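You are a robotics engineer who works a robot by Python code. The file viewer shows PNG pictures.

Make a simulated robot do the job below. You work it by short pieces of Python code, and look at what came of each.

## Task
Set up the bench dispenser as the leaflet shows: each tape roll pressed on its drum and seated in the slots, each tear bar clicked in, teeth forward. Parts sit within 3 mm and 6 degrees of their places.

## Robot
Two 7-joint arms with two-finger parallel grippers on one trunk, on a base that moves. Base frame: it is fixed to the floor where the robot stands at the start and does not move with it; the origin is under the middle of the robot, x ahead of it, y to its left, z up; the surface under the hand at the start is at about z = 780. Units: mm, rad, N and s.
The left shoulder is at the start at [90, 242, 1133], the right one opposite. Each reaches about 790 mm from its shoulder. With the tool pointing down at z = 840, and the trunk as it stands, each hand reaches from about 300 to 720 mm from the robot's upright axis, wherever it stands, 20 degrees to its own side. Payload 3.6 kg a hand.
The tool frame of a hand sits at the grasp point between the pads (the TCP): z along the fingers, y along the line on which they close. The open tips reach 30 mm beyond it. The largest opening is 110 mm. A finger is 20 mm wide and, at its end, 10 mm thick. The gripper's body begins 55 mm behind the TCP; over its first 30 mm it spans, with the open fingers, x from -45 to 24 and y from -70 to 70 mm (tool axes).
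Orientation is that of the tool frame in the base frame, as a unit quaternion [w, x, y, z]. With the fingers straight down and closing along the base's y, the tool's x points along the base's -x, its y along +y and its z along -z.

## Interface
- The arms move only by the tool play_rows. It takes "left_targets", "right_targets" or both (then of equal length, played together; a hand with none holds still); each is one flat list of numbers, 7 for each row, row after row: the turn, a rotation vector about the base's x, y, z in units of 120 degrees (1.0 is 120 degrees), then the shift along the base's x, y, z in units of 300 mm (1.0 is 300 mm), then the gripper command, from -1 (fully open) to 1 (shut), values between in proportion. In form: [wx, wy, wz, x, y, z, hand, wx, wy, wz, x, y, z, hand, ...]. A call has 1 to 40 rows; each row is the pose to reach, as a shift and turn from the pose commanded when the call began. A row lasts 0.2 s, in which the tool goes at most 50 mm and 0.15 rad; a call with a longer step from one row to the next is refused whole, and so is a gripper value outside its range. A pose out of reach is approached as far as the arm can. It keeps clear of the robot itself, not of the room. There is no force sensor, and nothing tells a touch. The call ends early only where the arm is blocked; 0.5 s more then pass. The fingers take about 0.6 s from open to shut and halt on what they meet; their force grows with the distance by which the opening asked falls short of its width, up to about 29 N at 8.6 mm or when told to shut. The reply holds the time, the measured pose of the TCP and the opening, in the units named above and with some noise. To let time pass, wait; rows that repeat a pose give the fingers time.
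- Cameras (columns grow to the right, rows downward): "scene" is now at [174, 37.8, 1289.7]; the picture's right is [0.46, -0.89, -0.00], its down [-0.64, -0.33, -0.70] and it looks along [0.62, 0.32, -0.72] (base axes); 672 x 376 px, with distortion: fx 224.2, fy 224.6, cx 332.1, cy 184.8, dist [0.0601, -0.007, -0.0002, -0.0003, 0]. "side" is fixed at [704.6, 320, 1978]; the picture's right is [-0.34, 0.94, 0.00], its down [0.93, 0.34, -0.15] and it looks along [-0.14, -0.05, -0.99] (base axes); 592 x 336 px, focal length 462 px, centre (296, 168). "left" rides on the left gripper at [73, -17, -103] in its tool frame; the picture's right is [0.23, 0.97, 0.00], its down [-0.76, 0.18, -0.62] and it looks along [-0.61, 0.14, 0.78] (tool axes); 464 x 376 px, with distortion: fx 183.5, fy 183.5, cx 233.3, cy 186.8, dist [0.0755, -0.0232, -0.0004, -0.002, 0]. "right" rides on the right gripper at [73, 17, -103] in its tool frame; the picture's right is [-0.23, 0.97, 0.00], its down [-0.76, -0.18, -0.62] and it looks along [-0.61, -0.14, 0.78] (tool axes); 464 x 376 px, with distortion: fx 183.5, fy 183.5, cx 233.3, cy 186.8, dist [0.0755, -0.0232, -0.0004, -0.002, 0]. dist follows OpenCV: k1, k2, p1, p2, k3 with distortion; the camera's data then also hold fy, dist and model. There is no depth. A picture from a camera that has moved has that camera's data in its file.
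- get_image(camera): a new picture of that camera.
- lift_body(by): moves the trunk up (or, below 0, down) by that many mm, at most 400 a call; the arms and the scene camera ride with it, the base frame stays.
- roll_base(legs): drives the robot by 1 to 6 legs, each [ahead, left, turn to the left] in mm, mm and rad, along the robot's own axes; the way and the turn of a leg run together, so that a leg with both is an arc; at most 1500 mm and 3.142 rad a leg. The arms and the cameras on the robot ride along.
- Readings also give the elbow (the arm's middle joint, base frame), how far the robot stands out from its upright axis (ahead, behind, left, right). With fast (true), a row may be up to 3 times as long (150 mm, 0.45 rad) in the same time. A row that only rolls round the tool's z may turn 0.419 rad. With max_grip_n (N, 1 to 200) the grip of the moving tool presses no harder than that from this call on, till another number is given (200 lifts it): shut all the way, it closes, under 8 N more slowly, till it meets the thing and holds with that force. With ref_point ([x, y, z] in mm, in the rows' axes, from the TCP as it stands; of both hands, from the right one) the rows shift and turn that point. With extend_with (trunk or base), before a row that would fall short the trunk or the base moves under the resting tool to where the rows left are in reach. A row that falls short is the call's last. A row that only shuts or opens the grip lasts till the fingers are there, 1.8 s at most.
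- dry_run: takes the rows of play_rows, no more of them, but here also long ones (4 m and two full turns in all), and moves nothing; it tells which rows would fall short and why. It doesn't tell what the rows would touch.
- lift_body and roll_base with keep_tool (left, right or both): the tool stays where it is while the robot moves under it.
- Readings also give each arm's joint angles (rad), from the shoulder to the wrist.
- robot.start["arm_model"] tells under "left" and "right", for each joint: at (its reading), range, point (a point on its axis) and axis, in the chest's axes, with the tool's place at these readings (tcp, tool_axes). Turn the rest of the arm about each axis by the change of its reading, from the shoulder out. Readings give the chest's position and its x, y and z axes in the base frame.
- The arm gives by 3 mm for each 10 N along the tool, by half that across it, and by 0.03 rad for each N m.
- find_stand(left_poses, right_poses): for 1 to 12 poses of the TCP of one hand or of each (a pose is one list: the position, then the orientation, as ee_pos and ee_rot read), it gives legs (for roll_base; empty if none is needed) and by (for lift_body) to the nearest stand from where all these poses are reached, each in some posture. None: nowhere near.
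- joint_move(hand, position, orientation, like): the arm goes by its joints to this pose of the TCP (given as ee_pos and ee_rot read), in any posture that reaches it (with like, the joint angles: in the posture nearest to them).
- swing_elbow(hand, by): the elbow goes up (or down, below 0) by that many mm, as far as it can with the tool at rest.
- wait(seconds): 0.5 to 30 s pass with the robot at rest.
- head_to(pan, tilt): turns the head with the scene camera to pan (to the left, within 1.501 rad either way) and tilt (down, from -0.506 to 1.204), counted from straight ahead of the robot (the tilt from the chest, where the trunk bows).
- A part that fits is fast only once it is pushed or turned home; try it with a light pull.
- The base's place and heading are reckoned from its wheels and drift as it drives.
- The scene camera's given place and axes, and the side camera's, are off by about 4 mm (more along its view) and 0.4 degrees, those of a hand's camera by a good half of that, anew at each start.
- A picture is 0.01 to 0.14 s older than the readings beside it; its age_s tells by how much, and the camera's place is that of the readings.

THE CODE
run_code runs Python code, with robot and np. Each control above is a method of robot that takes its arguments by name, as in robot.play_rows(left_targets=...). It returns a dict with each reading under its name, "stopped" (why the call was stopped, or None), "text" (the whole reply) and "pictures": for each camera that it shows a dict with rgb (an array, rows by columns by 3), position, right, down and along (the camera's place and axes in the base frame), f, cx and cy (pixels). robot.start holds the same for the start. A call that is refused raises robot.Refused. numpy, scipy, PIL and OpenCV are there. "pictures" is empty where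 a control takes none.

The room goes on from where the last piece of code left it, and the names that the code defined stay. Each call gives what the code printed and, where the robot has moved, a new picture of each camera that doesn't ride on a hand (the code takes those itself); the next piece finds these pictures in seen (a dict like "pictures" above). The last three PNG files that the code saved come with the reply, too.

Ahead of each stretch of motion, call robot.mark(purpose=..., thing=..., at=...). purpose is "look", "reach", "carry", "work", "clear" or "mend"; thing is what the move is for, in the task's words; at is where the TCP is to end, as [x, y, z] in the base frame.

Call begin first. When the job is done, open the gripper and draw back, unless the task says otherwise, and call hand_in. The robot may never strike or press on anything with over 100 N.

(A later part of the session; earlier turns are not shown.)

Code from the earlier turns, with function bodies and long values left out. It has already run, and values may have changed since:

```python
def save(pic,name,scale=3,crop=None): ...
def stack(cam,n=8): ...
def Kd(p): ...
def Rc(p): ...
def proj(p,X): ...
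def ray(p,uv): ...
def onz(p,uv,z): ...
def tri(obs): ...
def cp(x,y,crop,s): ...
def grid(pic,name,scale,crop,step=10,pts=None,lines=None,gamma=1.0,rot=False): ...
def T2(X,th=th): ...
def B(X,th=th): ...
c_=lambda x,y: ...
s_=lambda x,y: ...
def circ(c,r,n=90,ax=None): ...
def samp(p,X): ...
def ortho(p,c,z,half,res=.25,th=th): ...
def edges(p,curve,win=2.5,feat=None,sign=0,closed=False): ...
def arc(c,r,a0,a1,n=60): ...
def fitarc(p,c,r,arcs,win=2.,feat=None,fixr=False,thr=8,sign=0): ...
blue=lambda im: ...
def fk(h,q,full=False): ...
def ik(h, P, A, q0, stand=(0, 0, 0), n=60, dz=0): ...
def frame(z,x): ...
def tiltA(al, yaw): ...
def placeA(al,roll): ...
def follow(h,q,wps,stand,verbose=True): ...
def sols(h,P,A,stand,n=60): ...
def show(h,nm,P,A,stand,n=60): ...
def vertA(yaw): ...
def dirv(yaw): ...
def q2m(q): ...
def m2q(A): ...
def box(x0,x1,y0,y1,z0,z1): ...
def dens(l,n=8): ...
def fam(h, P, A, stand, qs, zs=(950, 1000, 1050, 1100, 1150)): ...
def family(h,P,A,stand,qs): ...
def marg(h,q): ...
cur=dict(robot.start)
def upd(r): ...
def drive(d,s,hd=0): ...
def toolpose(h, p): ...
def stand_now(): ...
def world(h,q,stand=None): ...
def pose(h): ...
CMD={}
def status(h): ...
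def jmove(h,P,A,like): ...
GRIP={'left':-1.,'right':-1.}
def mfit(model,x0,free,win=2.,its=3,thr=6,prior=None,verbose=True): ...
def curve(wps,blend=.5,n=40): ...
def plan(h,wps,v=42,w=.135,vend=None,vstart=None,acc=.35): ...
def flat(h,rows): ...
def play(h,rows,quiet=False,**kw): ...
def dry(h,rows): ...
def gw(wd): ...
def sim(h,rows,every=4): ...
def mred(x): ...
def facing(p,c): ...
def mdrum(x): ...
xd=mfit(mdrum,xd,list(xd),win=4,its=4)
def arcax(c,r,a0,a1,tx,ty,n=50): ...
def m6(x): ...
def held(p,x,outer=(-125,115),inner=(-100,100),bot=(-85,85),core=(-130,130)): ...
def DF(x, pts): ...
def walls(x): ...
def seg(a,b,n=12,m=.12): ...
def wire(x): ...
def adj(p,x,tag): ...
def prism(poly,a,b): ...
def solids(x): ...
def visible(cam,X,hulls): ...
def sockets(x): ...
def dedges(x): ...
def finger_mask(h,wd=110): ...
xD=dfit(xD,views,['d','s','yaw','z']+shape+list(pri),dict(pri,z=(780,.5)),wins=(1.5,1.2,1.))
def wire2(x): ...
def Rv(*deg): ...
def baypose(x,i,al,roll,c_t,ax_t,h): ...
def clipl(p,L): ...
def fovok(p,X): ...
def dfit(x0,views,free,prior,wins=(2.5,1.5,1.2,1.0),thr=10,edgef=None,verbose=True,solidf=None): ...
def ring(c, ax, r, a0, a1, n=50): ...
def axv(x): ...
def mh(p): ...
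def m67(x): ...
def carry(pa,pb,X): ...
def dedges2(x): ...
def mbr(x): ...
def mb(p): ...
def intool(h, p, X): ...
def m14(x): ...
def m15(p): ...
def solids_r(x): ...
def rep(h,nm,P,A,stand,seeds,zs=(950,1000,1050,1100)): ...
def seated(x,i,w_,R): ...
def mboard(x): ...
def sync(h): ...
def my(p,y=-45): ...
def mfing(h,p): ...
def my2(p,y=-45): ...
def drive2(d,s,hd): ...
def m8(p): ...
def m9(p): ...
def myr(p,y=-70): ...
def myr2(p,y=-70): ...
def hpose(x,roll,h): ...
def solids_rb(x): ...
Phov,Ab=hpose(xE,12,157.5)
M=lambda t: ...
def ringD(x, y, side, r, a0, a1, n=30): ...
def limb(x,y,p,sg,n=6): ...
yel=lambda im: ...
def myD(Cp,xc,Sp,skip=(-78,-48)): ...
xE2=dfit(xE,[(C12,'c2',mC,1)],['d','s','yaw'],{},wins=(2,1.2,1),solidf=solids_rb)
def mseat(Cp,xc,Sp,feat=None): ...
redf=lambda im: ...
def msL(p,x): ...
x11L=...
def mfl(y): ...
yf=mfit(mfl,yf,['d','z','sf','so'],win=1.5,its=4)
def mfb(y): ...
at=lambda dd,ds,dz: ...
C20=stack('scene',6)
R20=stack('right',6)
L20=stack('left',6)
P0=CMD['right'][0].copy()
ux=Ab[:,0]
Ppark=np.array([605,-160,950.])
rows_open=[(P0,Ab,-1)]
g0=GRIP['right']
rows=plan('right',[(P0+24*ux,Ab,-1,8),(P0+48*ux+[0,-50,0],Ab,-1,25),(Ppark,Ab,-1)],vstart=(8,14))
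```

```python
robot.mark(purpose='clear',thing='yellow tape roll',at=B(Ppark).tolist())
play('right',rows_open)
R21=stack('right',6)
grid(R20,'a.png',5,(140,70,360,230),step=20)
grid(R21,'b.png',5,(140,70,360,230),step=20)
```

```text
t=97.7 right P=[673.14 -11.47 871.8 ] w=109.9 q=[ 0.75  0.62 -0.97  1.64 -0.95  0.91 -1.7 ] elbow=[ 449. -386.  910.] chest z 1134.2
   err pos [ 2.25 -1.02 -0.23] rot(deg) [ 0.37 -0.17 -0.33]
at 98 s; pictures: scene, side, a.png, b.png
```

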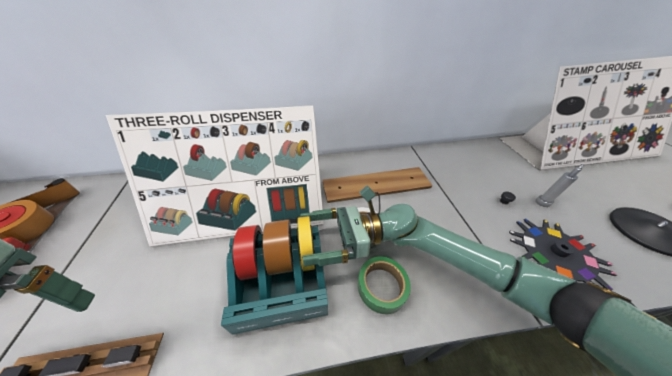

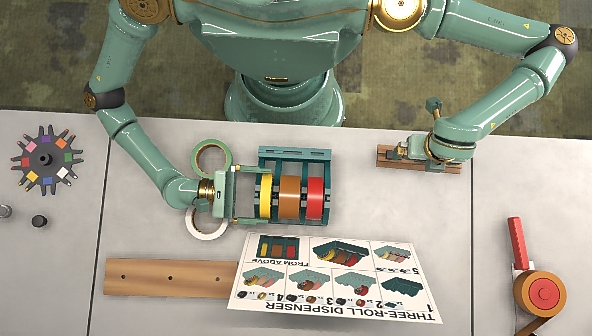

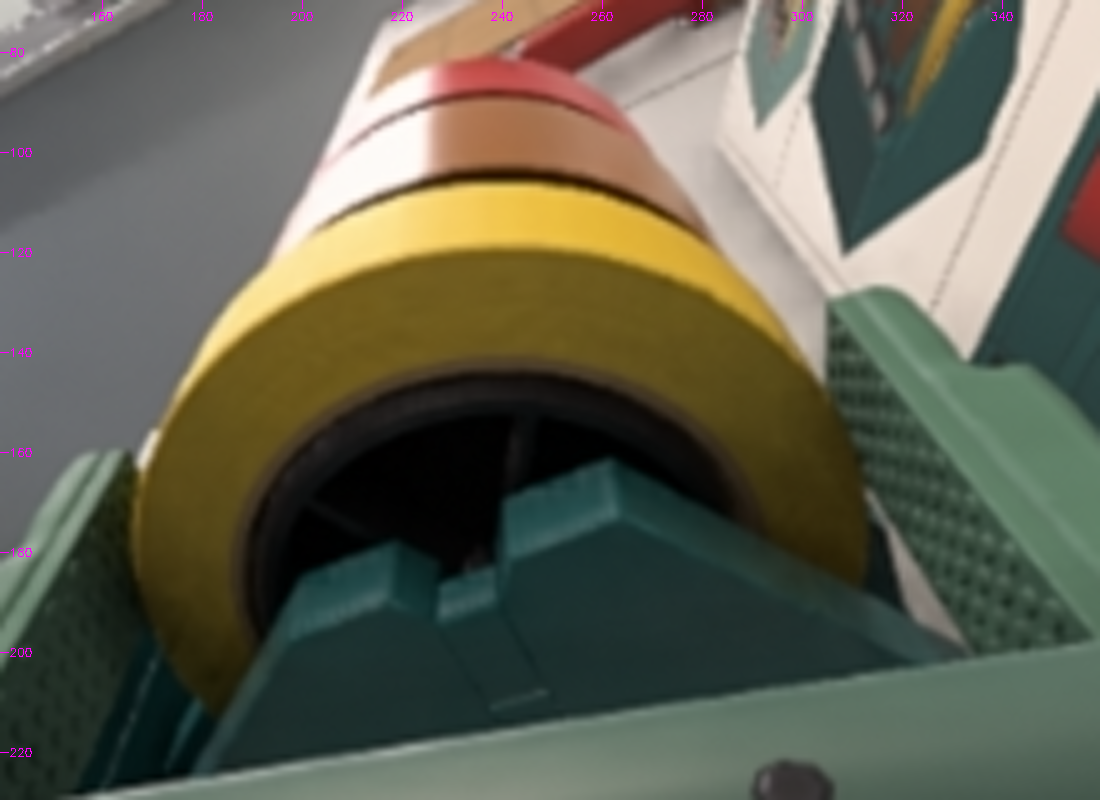

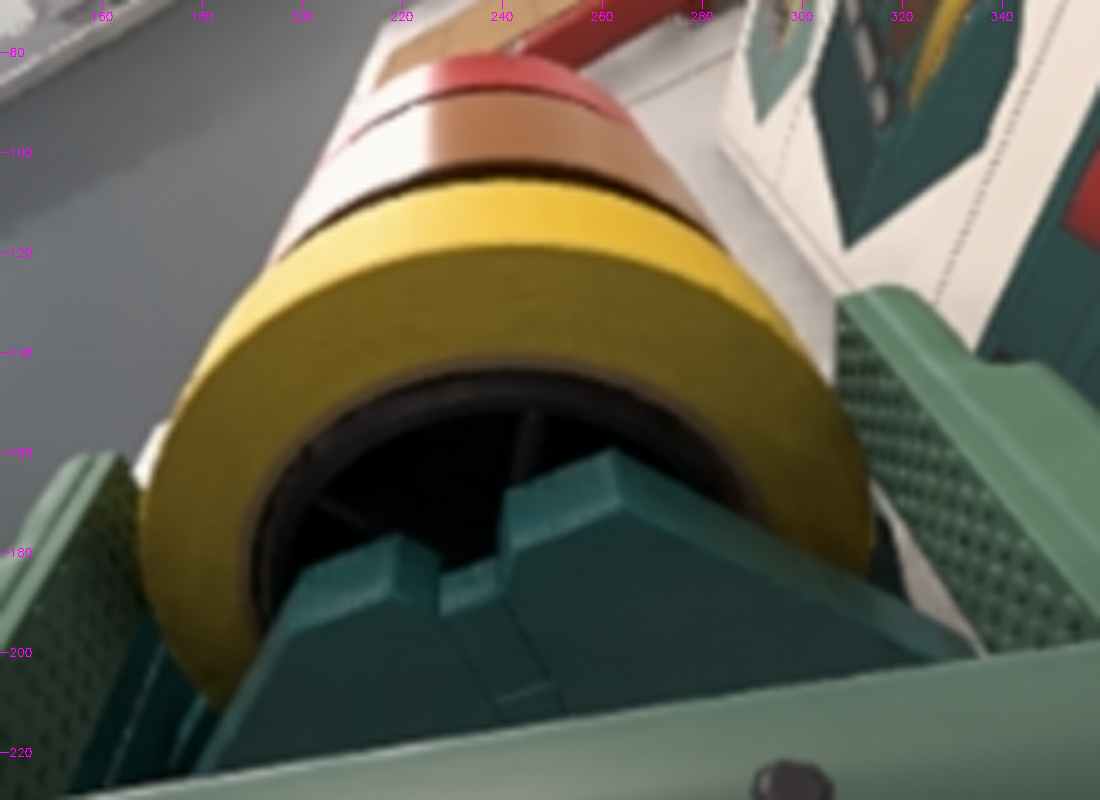

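```python
uy=Ab[:,1]
rows=plan('right',[(P0+24*ux+1.0*uy,Ab,-1,8),(P0+48*ux+[0,-50,0],Ab,-1,25),(Ppark,Ab,-1)],vstart=(8,14))
play('right',rows)
C22=stack('scene',8); S22=stack('side',8); R22=stack('right',8); L22=stack('left',8)
grid(C22,'a.png',7,(210,200,340,340),step=10)
grid(S22,'b.png',9,(245,135,345,235),step=10)
grid(R22,'c.png',2.5,(0,0,464,376),step=50)
```

```text
t=99.9 right P=[ 603.04 -160.03  950.6 ] w=109.9 q=[ 0.51  1.15 -0.68  2.   -0.71  1.08 -1.8 ] elbow=[ 354. -499.  999.] chest z 1134.2
   err pos [-1.96 -0.03  0.6 ] rot(deg) [ 0.1   0.11 -0.06]
at 100 s; pictures: scene, side, a.png, b.png, c.png
```

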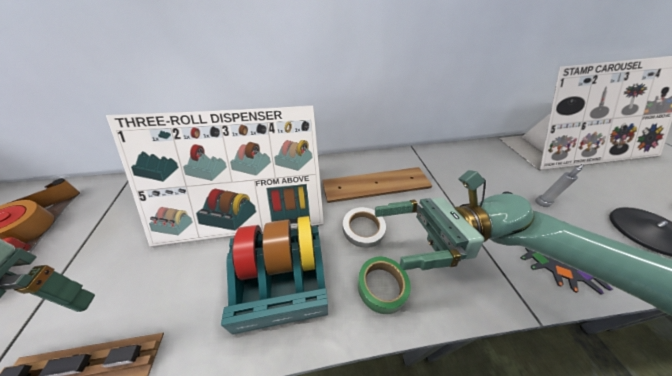

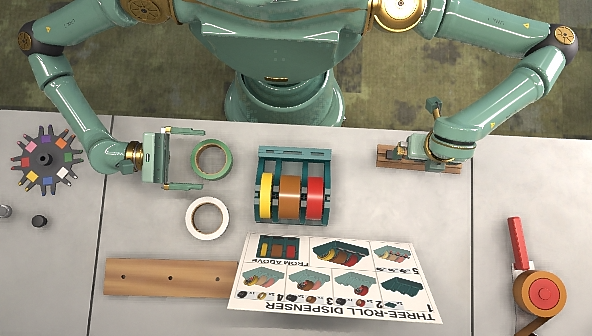

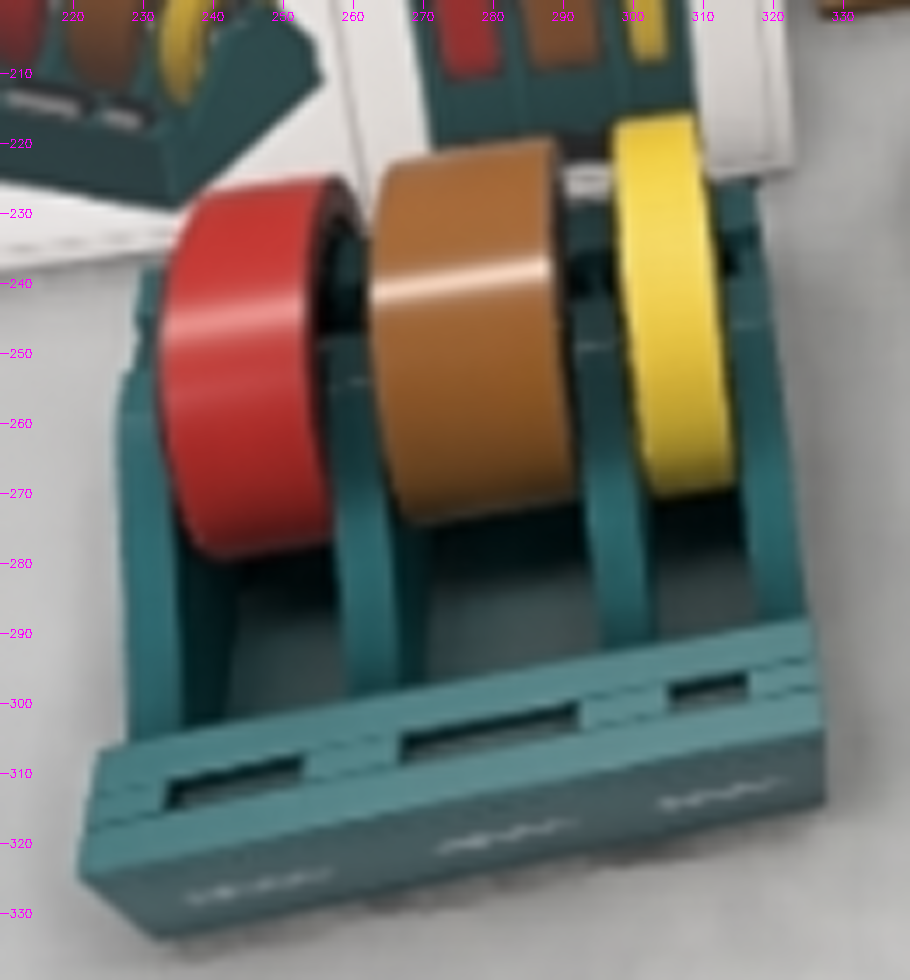

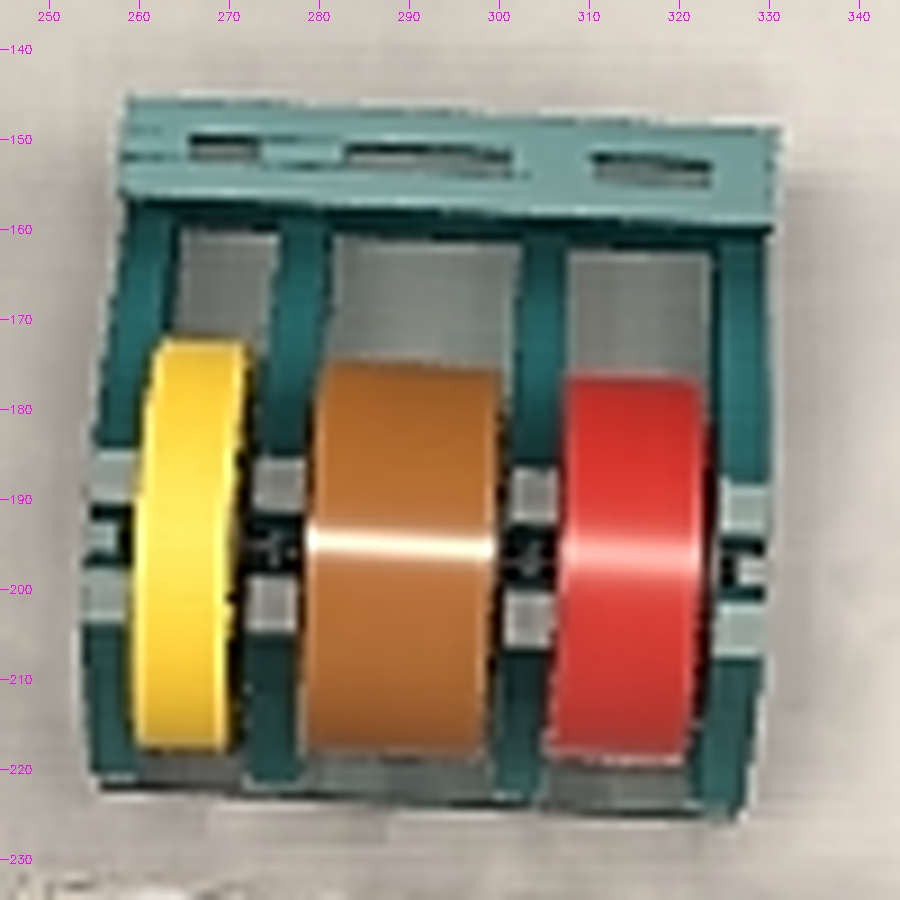

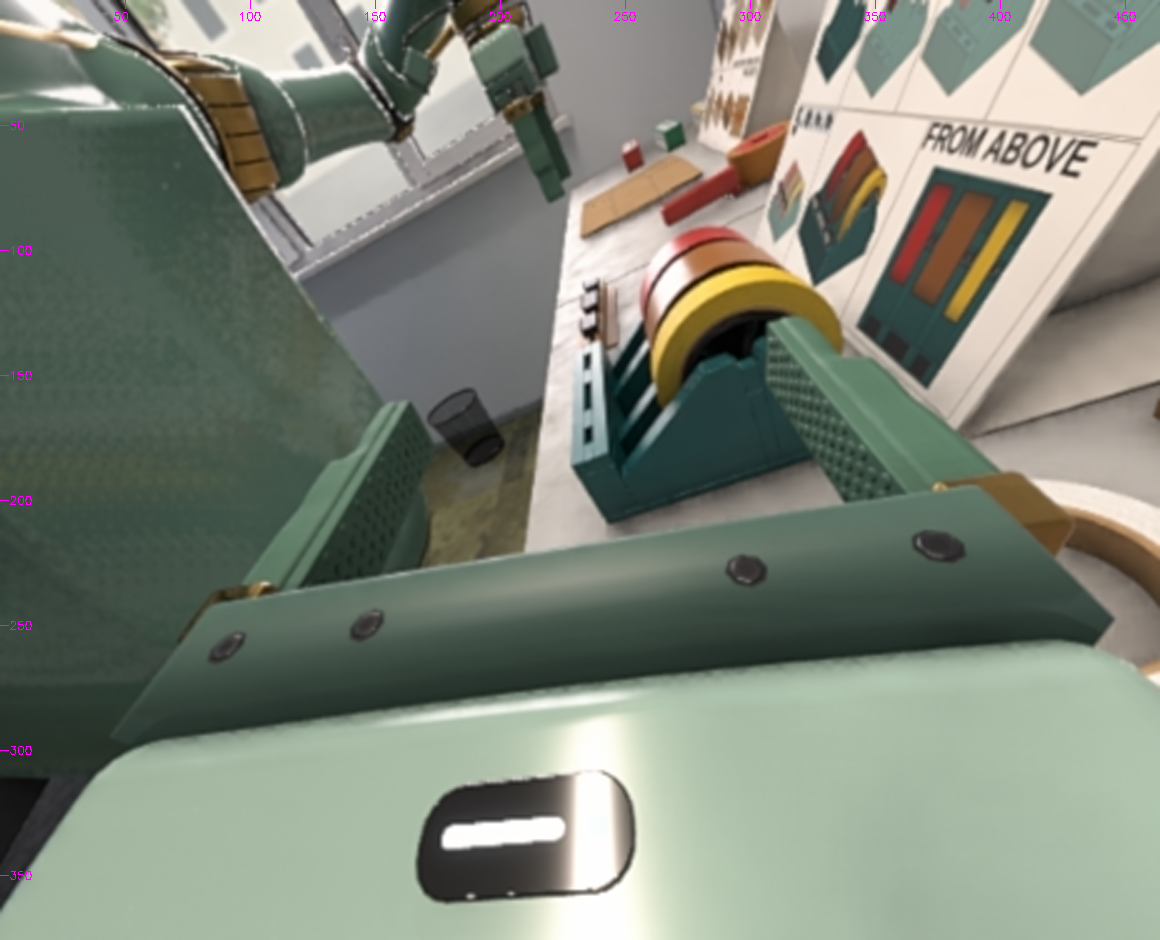

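```python
Ca=adj(C22,xD,'c2'); Sa=adj(S22,xD,'S')
cen=[c for c,_ in sockets(xD)]
fits={}
for nm,c,R_,w_ in (('yellow',cen[0],56.5,24),('brown',cen[1],53.7,48),('red',cen[2],52.6,36)):
    y0_=dict(d=0,s=c,z=72,rx=0,rz=0,R=R_,w=w_)
    print(nm,'bay centre',round(c,1))
    fits[nm]=mfit(mseat(C22,xE2,S22),y0_,['d','s','z','rx','rz','R','w'],win=1.6)
Ls=[]
for nm,y_ in fits.items():
    Ls+=[ringD(xE2,y_,sd*y_['w']/2,y_['R'],-90,40) for sd in(-1,1)]
grid(Ca,'a.png',7,(210,200,340,340),step=10,lines=Ls+wire2(xE2))
```

```text
yellow bay centre 29.1
{'d': (-0.57, 0.32), 's': (28.71, 0.38), 'z': (72.97, 0.7), 'rx': (0.19, 0.48), 'rz': (0.24, 0.2), 'R': (55.47, 0.24), 'w': (24.42, 0.19)} rms 0.2 144
brown bay centre 85.4
{'d': (0.62, 0.52), 's': (84.19, 0.66), 'z': (72.64, 0.98), 'rx': (-0.35, 0.83), 'rz': (0.08, 0.36), 'R': (53.74, 0.37), 'w': (48.87, 0.32)} rms 0.3 136
red bay centre 147.7
{'d': (0.43, 0.37), 's': (144.76, 0.67), 'z': (70.51, 0.74), 'rx': (-0.17, 0.85), 'rz': (-0.5, 0.36), 'R': (52.69, 0.28), 'w': (37.01, 0.32)} rms 0.29 137
at 100 s; pictures: a.png
```

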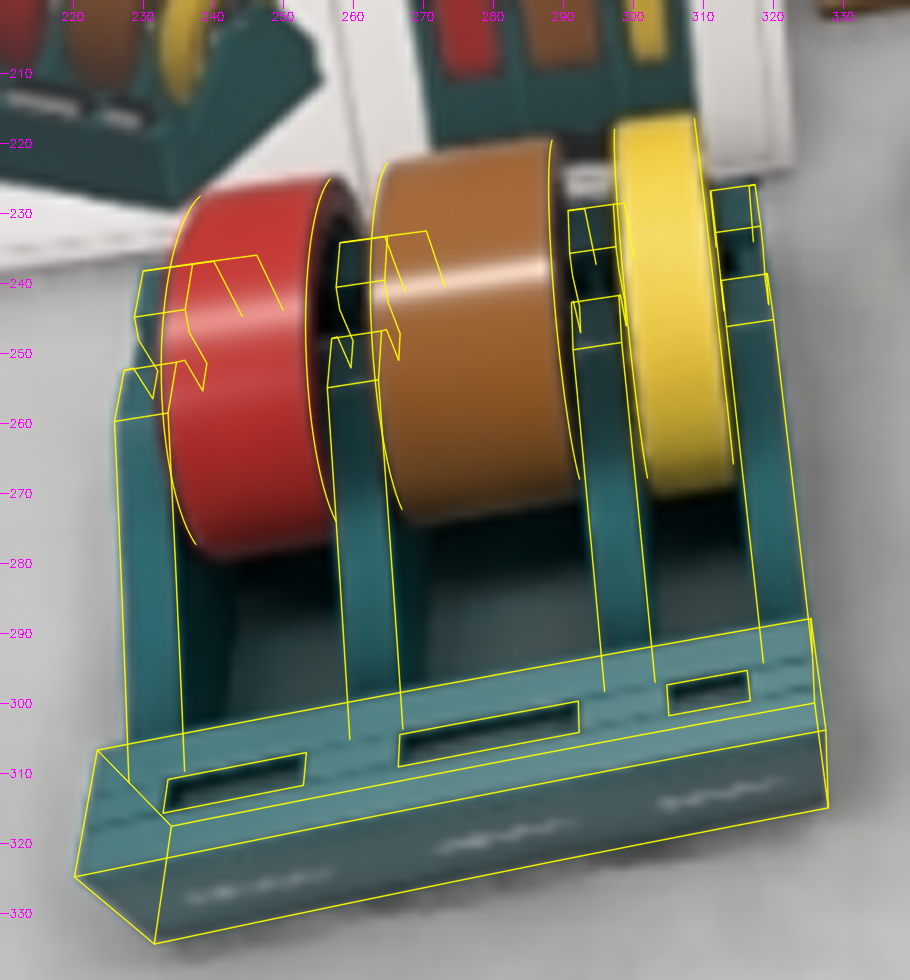

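```python
Ar=vertA(89.4); Phr=np.array([672,126.5,948.])
rows=plan('left',[(np.array([640,215,975.]),vertA(115),-1,60),(Phr,Ar,-1)])
for r_ in rows: print(r_[0].round(1))
sim('left',rows,3)
dry('left',rows)
for P_ in [(672,126.5,872)]:
    print(ik('left',np.array(P_,float),Ar,np.array(cur['left_joint angles']),stand_now()))
print(robot.start['arm_model']['left'] if False else '')
print([ (j['range']) for j in robot.start['arm_model']['left']['joints']] if 'joints' in robot.start['arm_model']['left'] else robot.start['arm_model']['left'].keys())
```

```text
[583.6 355.2 978.6]
[588.5 343.1 978.3]
[595.3 326.2 977.9]
[602.3 308.8 977.4]
[609.3 291.3 977. ]
[616.3 273.9 976.5]
[623.3 256.3 975.9]
[630.6 237.9 974.4]
[638.2 218.3 972.1]
[646.2 197.4 968.3]
[654.8 174.2 962.5]
[663.4 150.4 955.3]
[669.2 134.3 950.4]
[672.  126.5 948. ]
2 [595. 326. 978.] 0.0 [ 1.36  1.3  -0.99  2.34  2.42 -2.23  1.52] [ 428.  554. 1106.]
5 [616. 274. 977.] 0.0 [ 1.4   1.07 -1.02  2.28  2.46 -2.35  1.37] [ 488.  520. 1086.]
8 [638. 218. 972.] 0.0 [ 1.41  0.84 -1.05  2.19  2.47 -2.46  1.17] [ 538.  473. 1068.]
11 [663. 150. 955.] 0.0 [ 1.37  0.58 -1.05  2.03  2.43 -2.58  0.94] [ 577.  406. 1040.]
13 [672. 126. 948.] 0.0 [ 1.34  0.49 -1.05  1.96  2.41 -2.63  0.85] [ 586.  380. 1029.]
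14 rows: every row is in reach
(array([ 1.14,  0.48, -1.04,  1.93,  2.07, -2.49,  0.64]), np.float64(1.6571840385213156e-06), array([559.26, 378.51, 974.98]))

dict_keys(['at', 'range', 'point', 'axis', 'slides', 'tcp', 'tool_axes'])
at 100 s; pictures: scene, side
```

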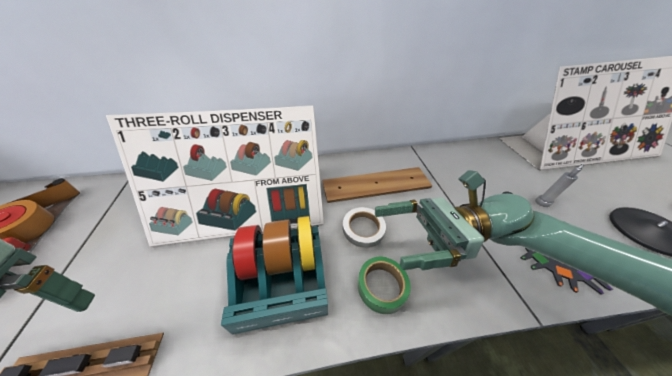

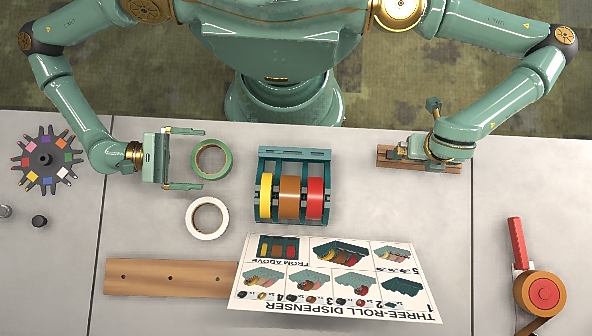

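```python
print(robot.start['arm_model']['left']['range'])
robot.mark(purpose='mend',thing='red tape roll',at=B(np.array([672,126.5,872.])).tolist())
play('left',rows)
L23=stack('left',8)
grid(L23,'a.png',2.5,(0,0,464,376),step=50,lines=wire2(x11L))
grid(L23,'b.png',5,(130,60,350,230),step=20,gamma=.7)
```

```text
[[-1.15192, 2.96706], [-0.40143, 2.56563], [-2.56563, 2.56563], [0.03491, 2.51327], [-2.86234, 2.86234], [-2.86234, 2.86234], [-3.00197, 3.00197]]
t=103.7 left P=[670.81 127.01 949.7 ] w=109.9 q=[ 1.46  0.54 -1.17  1.96  2.32 -2.42  0.72] elbow=[ 587.  391. 1053.] chest z 1133.8
   err pos [-1.19  0.51  1.7 ] rot(deg) [ 0.04 -0.25  0.25]
at 104 s; pictures: scene, side, a.png, b.png
```

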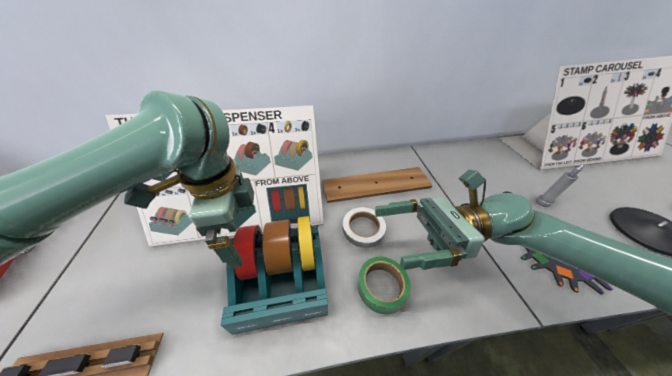

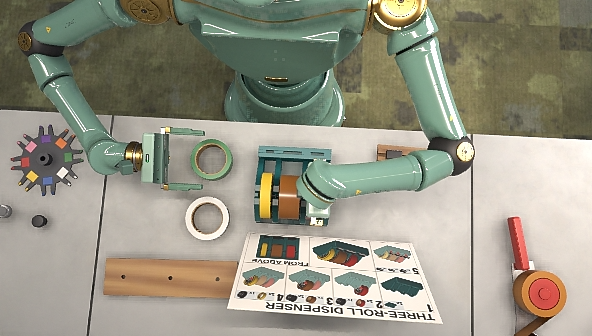

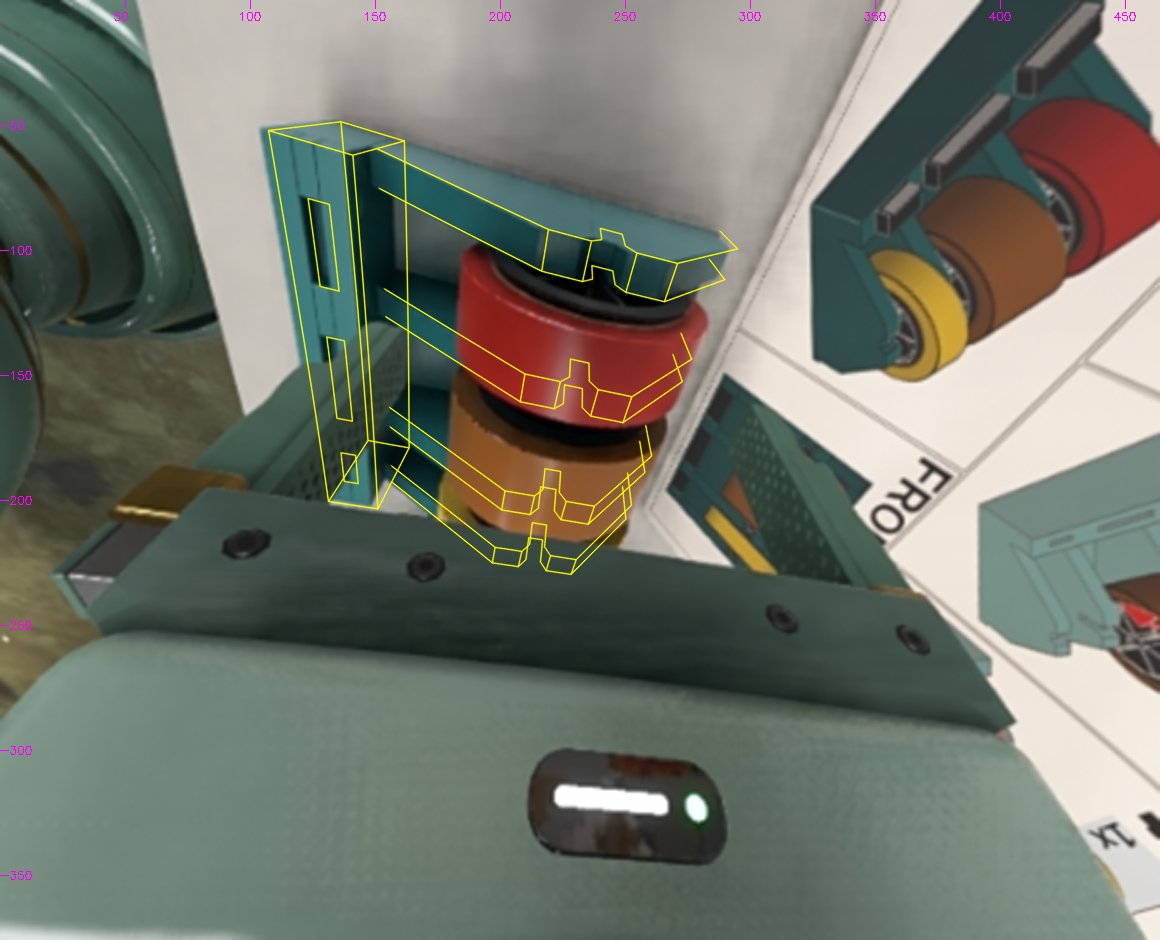

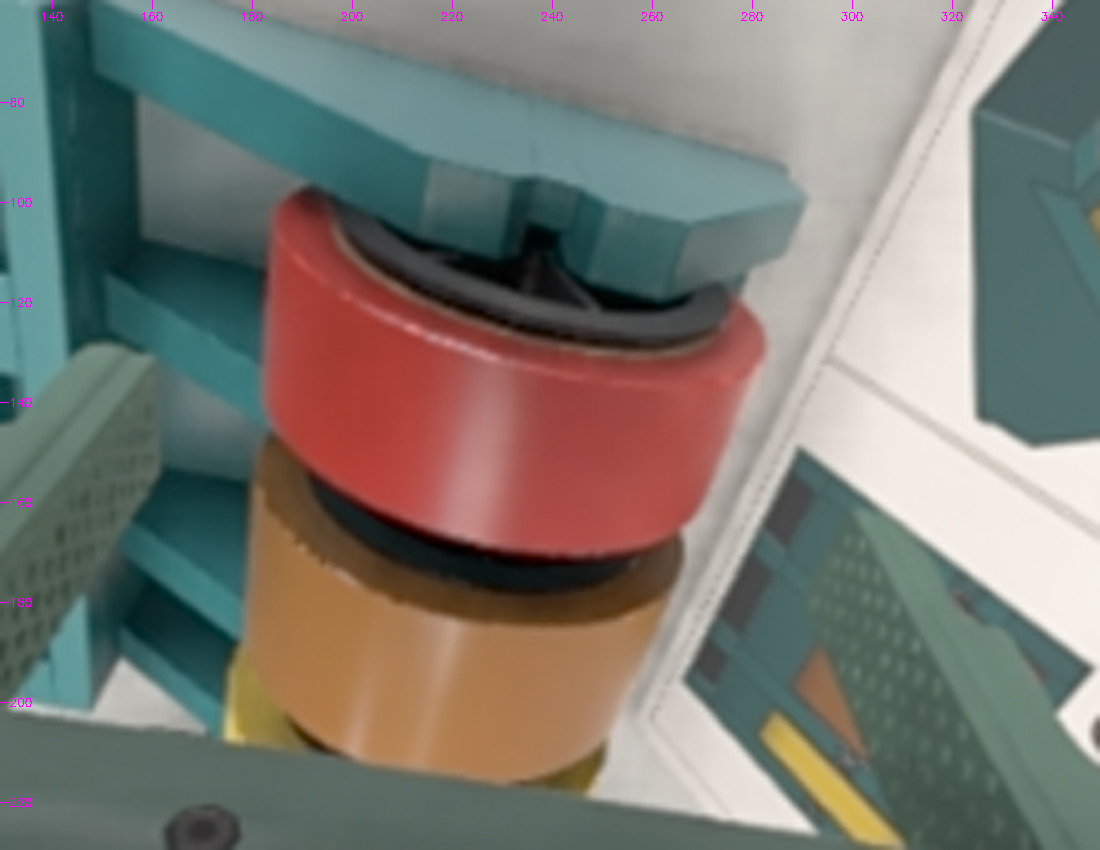

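```python
mk=finger_mask('left',110)
def solids_all(x):
    W=walls(x); t=np.linspace(0,2*np.pi,24,endpoint=False); o=solids(x)
    for i,R_,w_ in((2,52.8,36),(1,54,48),(0,55.8,24)): o.append(DF(x,[(R_*np.cos(a),s,72+R_*np.sin(a)) for a in t for s in(W[i][1]+.5,W[i][1]+w_+4)]))
    return o
x23=dfit(dict(x11L,d=x11L['d']-2),[(L23,'none',mk,1)],['d','s','z','yaw'],{'z':(780,3)},solidf=solids_all)
y23=mfit(msL(L23,x23),dict(d=0,s=145,z=72,rx=0,rz=0,R=52.6,w=36),['d','s','z','rz'],win=2)
cR=DF(x23,[(y23['d'],y23['s'],y23['z'])])[0]
print('roll centre',T2(cR),'in tool',intool('left',L23,cR))
z=dict(y23,s=0,rx=0,rz=0)
grid(L23,'a.png',5,(100,40,320,230),step=20,gamma=.7,lines=wire2(x23)+[ringD(x23,y23,sd*18,52.6,-90,90) for sd in(-1,1)])
print(yf)
```

```text
{'d': 669.21, 's': -19.13, 'z': 778.51, 'yaw': -0.71} rms 0.3 [172]
{'d': (0.03, 0.44), 's': (146.35, 0.66), 'z': (73.4, 1.26), 'rz': (-0.03, 0.55)} rms 0.41 63
roll centre [669.93 127.21 851.91] in tool [193.93 -71.68  95.71]
{'d': np.float64(0.600016375310742), 'z': np.float64(70.31399165186741), 'sf': np.float64(161.89919371916469), 'so': np.float64(166.17732315098172)}
at 104 s; pictures: a.png
```

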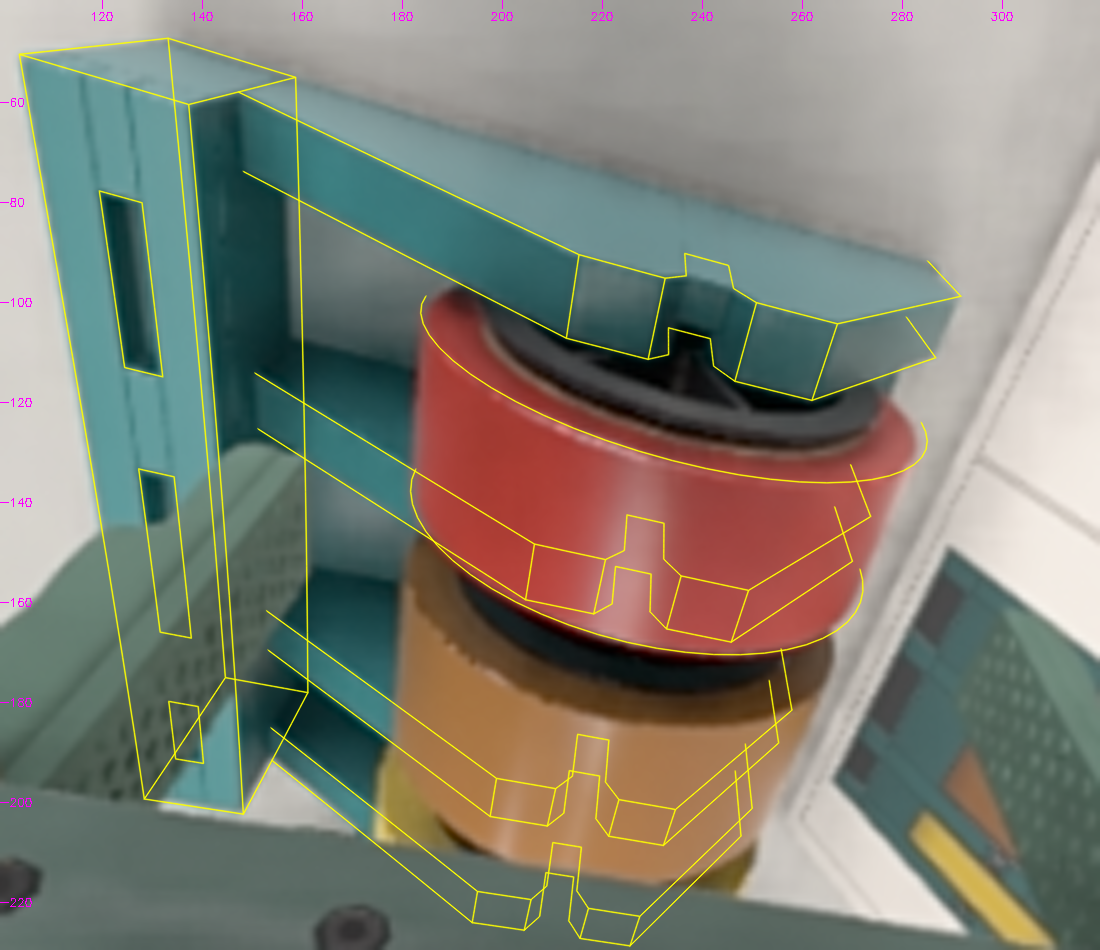

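```python
ct=intool('left',L23,T2(DF(x23,[(0,145.3,72)])[0])); print(ct)
Pc,Ac=CMD['left']
tgt=Pc+Ac@np.array([ct[0],ct[1]+0.92,ct[2]-20]); print(tgt, Ac)
```

```text
[-3.16 -0.33 97.23]
[672.55 123.33 870.77] [[ 0.01  1.    0.  ]
 [ 1.   -0.01  0.  ]
 [ 0.    0.   -1.  ]]
at 104 s; pictures: none, as the robot has not moved
```

```python
Pg=np.array([672.4,124.3,872.])
rows=plan('left',[(Pg,Ar,-1)],vend=(12,25))
play('left',rows)
L24=stack('left',8)
grid(L24,'a.png',3,(60,20,420,260),step=20,gamma=.7)
```

```text
t=105.1 left P=[672.4  126.09 872.5 ] w=109.9 q=[ 1.21  0.51 -1.12  1.93  2.04 -2.38  0.59] elbow=[561. 384. 991.] chest z 1134.7
   err pos [-0.    1.79  0.5 ] rot(deg) [ 0.04 -0.25  0.25]
at 105 s; pictures: scene, side, a.png
```

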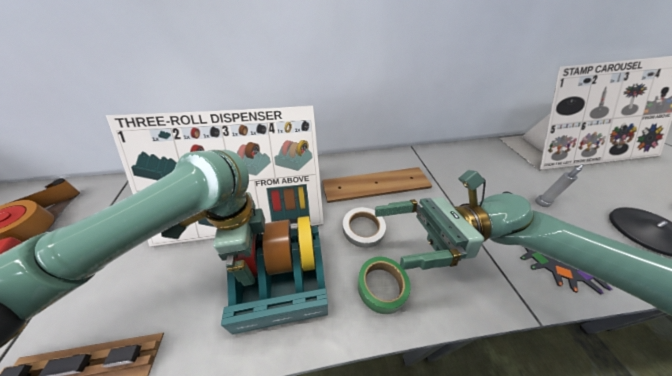

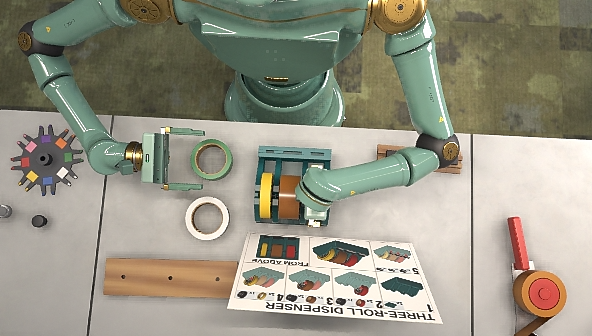

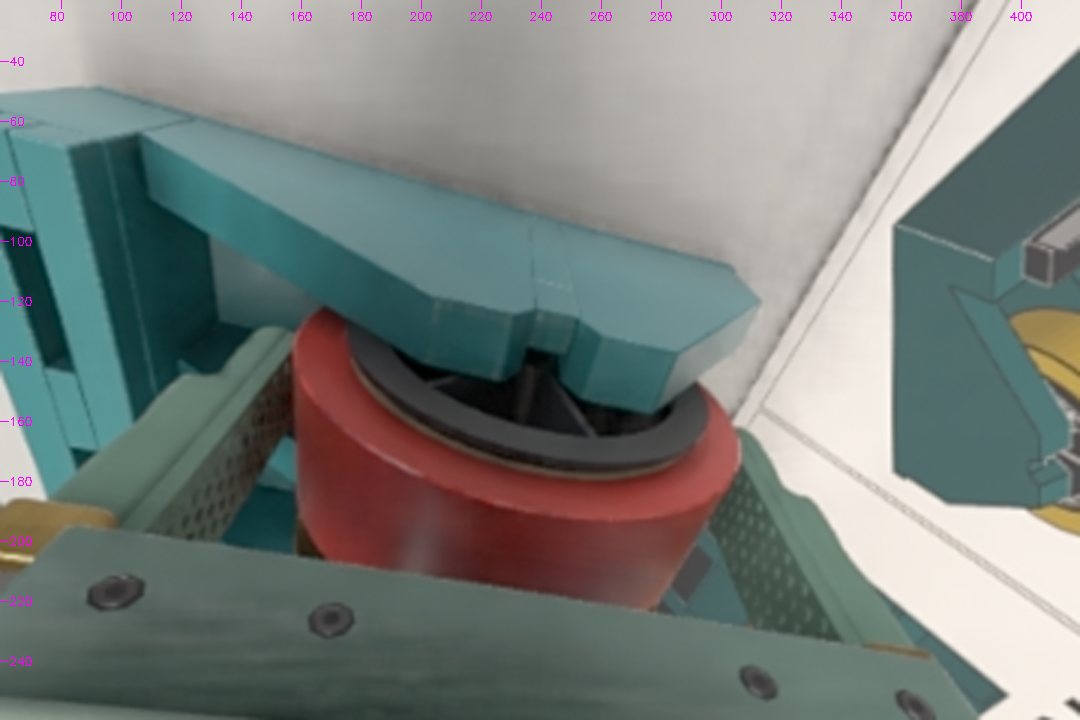

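```python
def redfit(p,x0,mk,y0=None):
    x=dfit(x0,[(p,'none',mk,1)],['d','s','z','yaw'],{'z':(779.5,2)},solidf=solids_all)
    def m(y):
        z=dict(y,s=0,rx=0,rz=y['rz'])
        return [(p,ringD(x,dict(z,s=y['sf']),0,52.3,-65,65)),(p,ringD(x,dict(z,s=y['so']),0,34.1,-45,45,20))]
    y=mfit(m,y0 or dict(d=0,z=72,sf=163,so=167,rz=0),['d','sf','so'],win=2.5)
    return x,y,m
x24,y24,m_=redfit(L24,dict(x23,d=x23['d']+1),mk)
print('tool',intool('left',L24,T2(DF(x24,[(y24['d'],y24['sf']-18,72)])[0])))
grid(L24,'a.png',6,(140,90,330,220),step=20,gamma=.7,lines=[c[1] for c in m_(y24)]+wire2(x24))
grid(L24,'b.png',6,(140,90,330,220),step=20,gamma=.7)
```

```text
{'d': 670.4, 's': -19.8, 'z': 780.28, 'yaw': -0.75} rms 0.36 [135]
{'d': (-0.32, 0.17), 'sf': (162.95, 0.12), 'so': (167.99, 0.12)} rms 0.31 49
tool [-1.34 -1.47 19.68]
at 105 s; pictures: a.png, b.png
```

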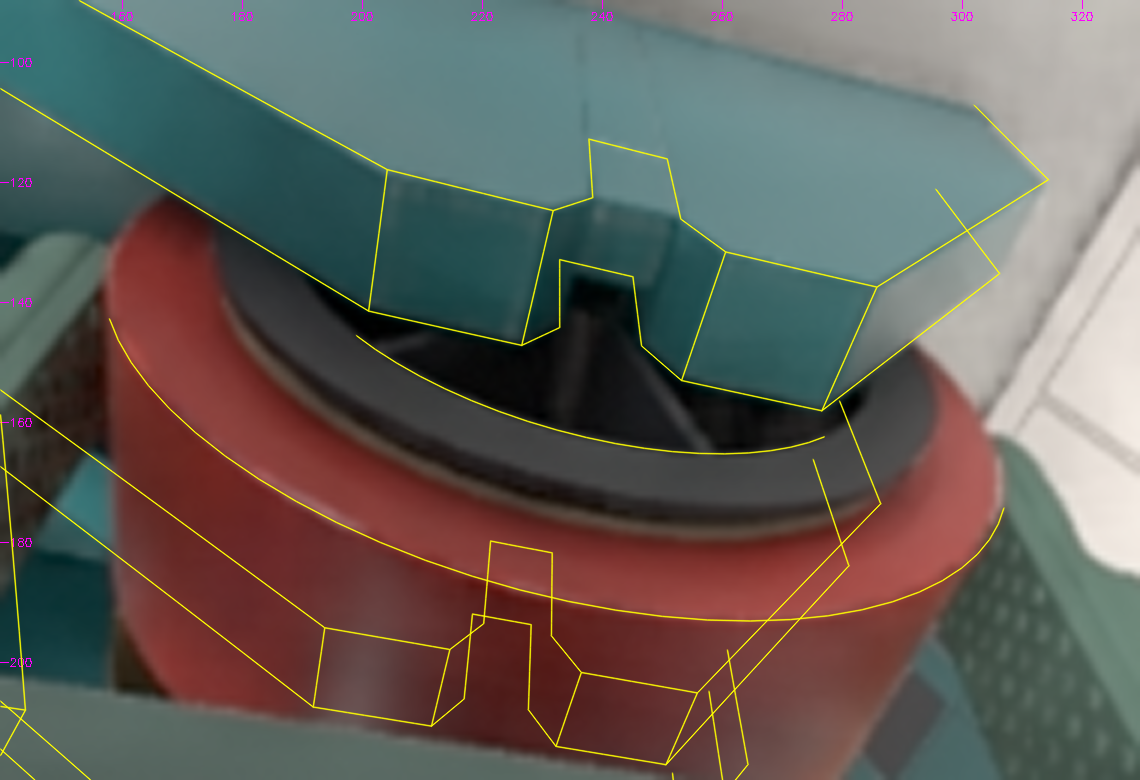

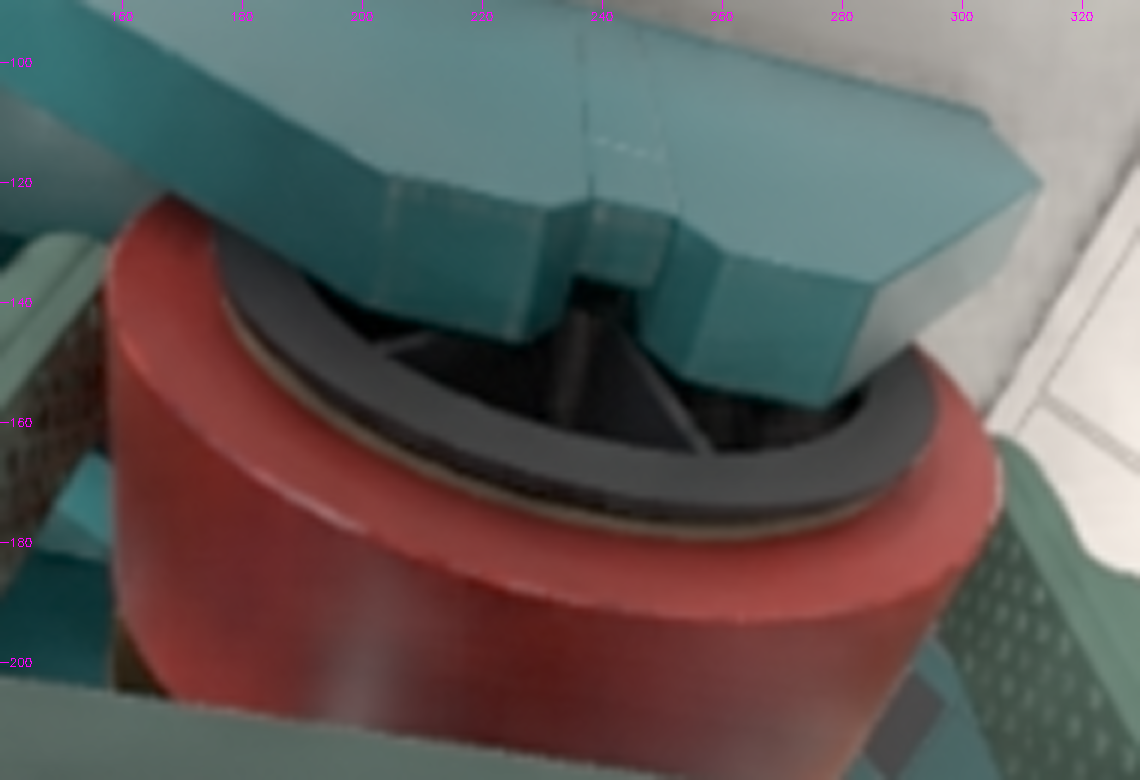

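```python
Pg2=Pg+[-.4,0,0]; us=Ar[:,0]
robot.mark(purpose='mend',thing='red tape roll',at=B(Pg2+6*us).tolist())
play('left',[(Pg,Ar,1)],max_grip_n=200)
L25=stack('left',4)
play('left',[(Pg2+k*us,Ar,1) for k in (2,4,6)])
L26=stack('left',8)
mk=finger_mask('left',104)
x25,y25,m_=redfit(L25,x24,mk,y24)
x26,y26,m_=redfit(L26,x24,mk,dict(y24,sf=165.5,so=168.5))
grid(L25,'a.png',6,(140,90,330,220),step=20,gamma=.7)
grid(L26,'b.png',6,(140,90,330,220),step=20,gamma=.7)
```

```text
t=105.8 left P=[672.56 126.25 872.7 ] w=103.2 q=[ 1.21  0.51 -1.12  1.92  2.05 -2.38  0.59] elbow=[561. 384. 991.] chest z 1134.7
   err pos [0.16 1.95 0.7 ] rot(deg) [ 0.07 -0.09  0.25]
t=106.6 left P=[672.44 129.54 872.1 ] w=103.2 q=[ 1.21  0.52 -1.11  1.93  2.05 -2.37  0.58] elbow=[560. 388. 992.] chest z 1134.7
   err pos [ 0.38 -0.76  0.1 ] rot(deg) [-0.03 -0.16  0.15]
{'d': 670.43, 's': -19.73, 'z': 780.29, 'yaw': -0.73} rms 0.36 [134]
{'d': (0.25, 0.11), 'sf': (162.95, 0.08), 'so': (168.03, 0.07)} rms 0.21 48
{'d': 669.44, 's': -19.84, 'z': 778.61, 'yaw': -0.83} rms 0.38 [136]
{'d': (0.35, 0.14), 'sf': (166.32, 0.11), 'so': (168.88, 0.11)} rms 0.3 50
at 107 s; pictures: scene, side, a.png, b.png
```

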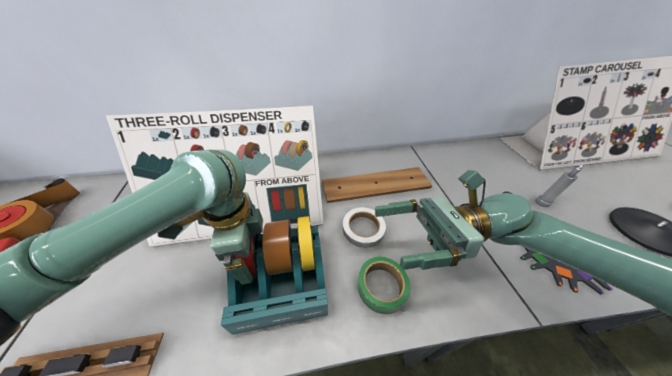

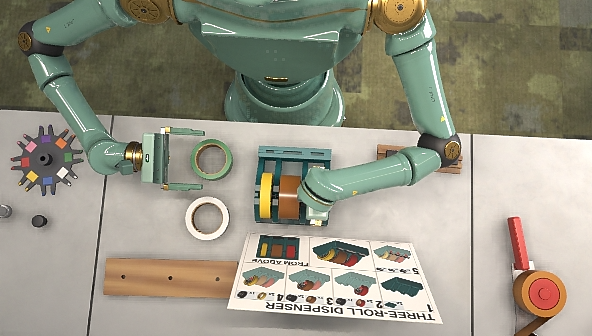

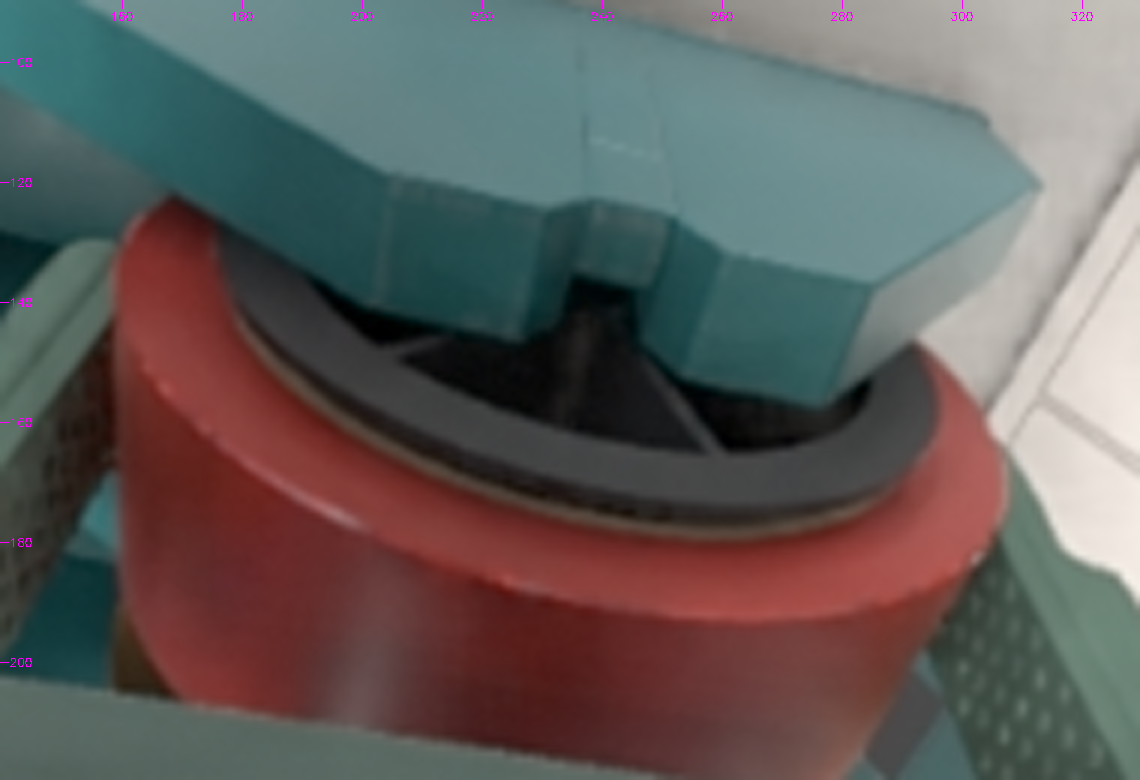

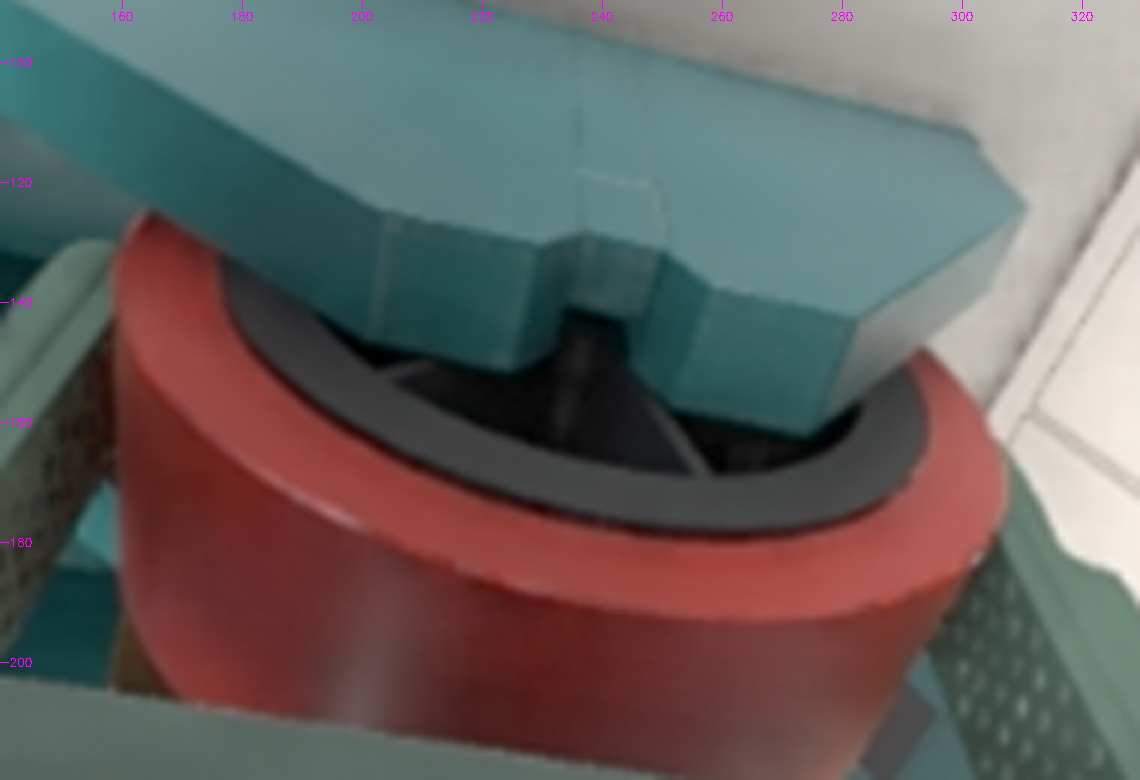

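```python
robot.mark(purpose='mend',thing='red tape roll',at=B(Pg2+8.5*us).tolist())
play('left',[(Pg2+8.5*us,Ar,1)])
L27=stack('left',8); S27=stack('side',6)
x27,y27,m_=redfit(L27,x26,mk,y26)
grid(L27,'a.png',6,(140,90,330,220),step=20,gamma=.7)
grid(S27,'b.png',9,(245,135,345,235),step=10,lines=None)
print({k:round(float(v),2) for k,v in xd.items()})
```

```text
t=107.1 left P=[672.28 129.69 872.3 ] w=103.2 q=[ 1.2   0.52 -1.11  1.94  2.04 -2.37  0.57] elbow=[562. 390. 991.] chest z 1136.0
   err pos [ 0.2  -3.11  0.3 ] rot(deg) [-0.44 -0.18  0.15]
{'d': 671.13, 's': -18.26, 'z': 779.64, 'yaw': -0.73} rms 0.36 [128]
{'d': (0.24, 0.12), 'sf': (166.57, 0.1), 'so': (169.06, 0.1)} rms 0.27 49
{'dR': 883.86, 'sR': -345.45, 'zR': 833.13, 'dM': 884.45, 'sM': -226.44, 'zM': 820.98, 'dL': 885.59, 'sL': -107.53, 'zL': 844.49, 'rt': 35.9, 'rf': 41.59, 'zb': 792.4}
at 107 s; pictures: scene, side, a.png, b.png
```

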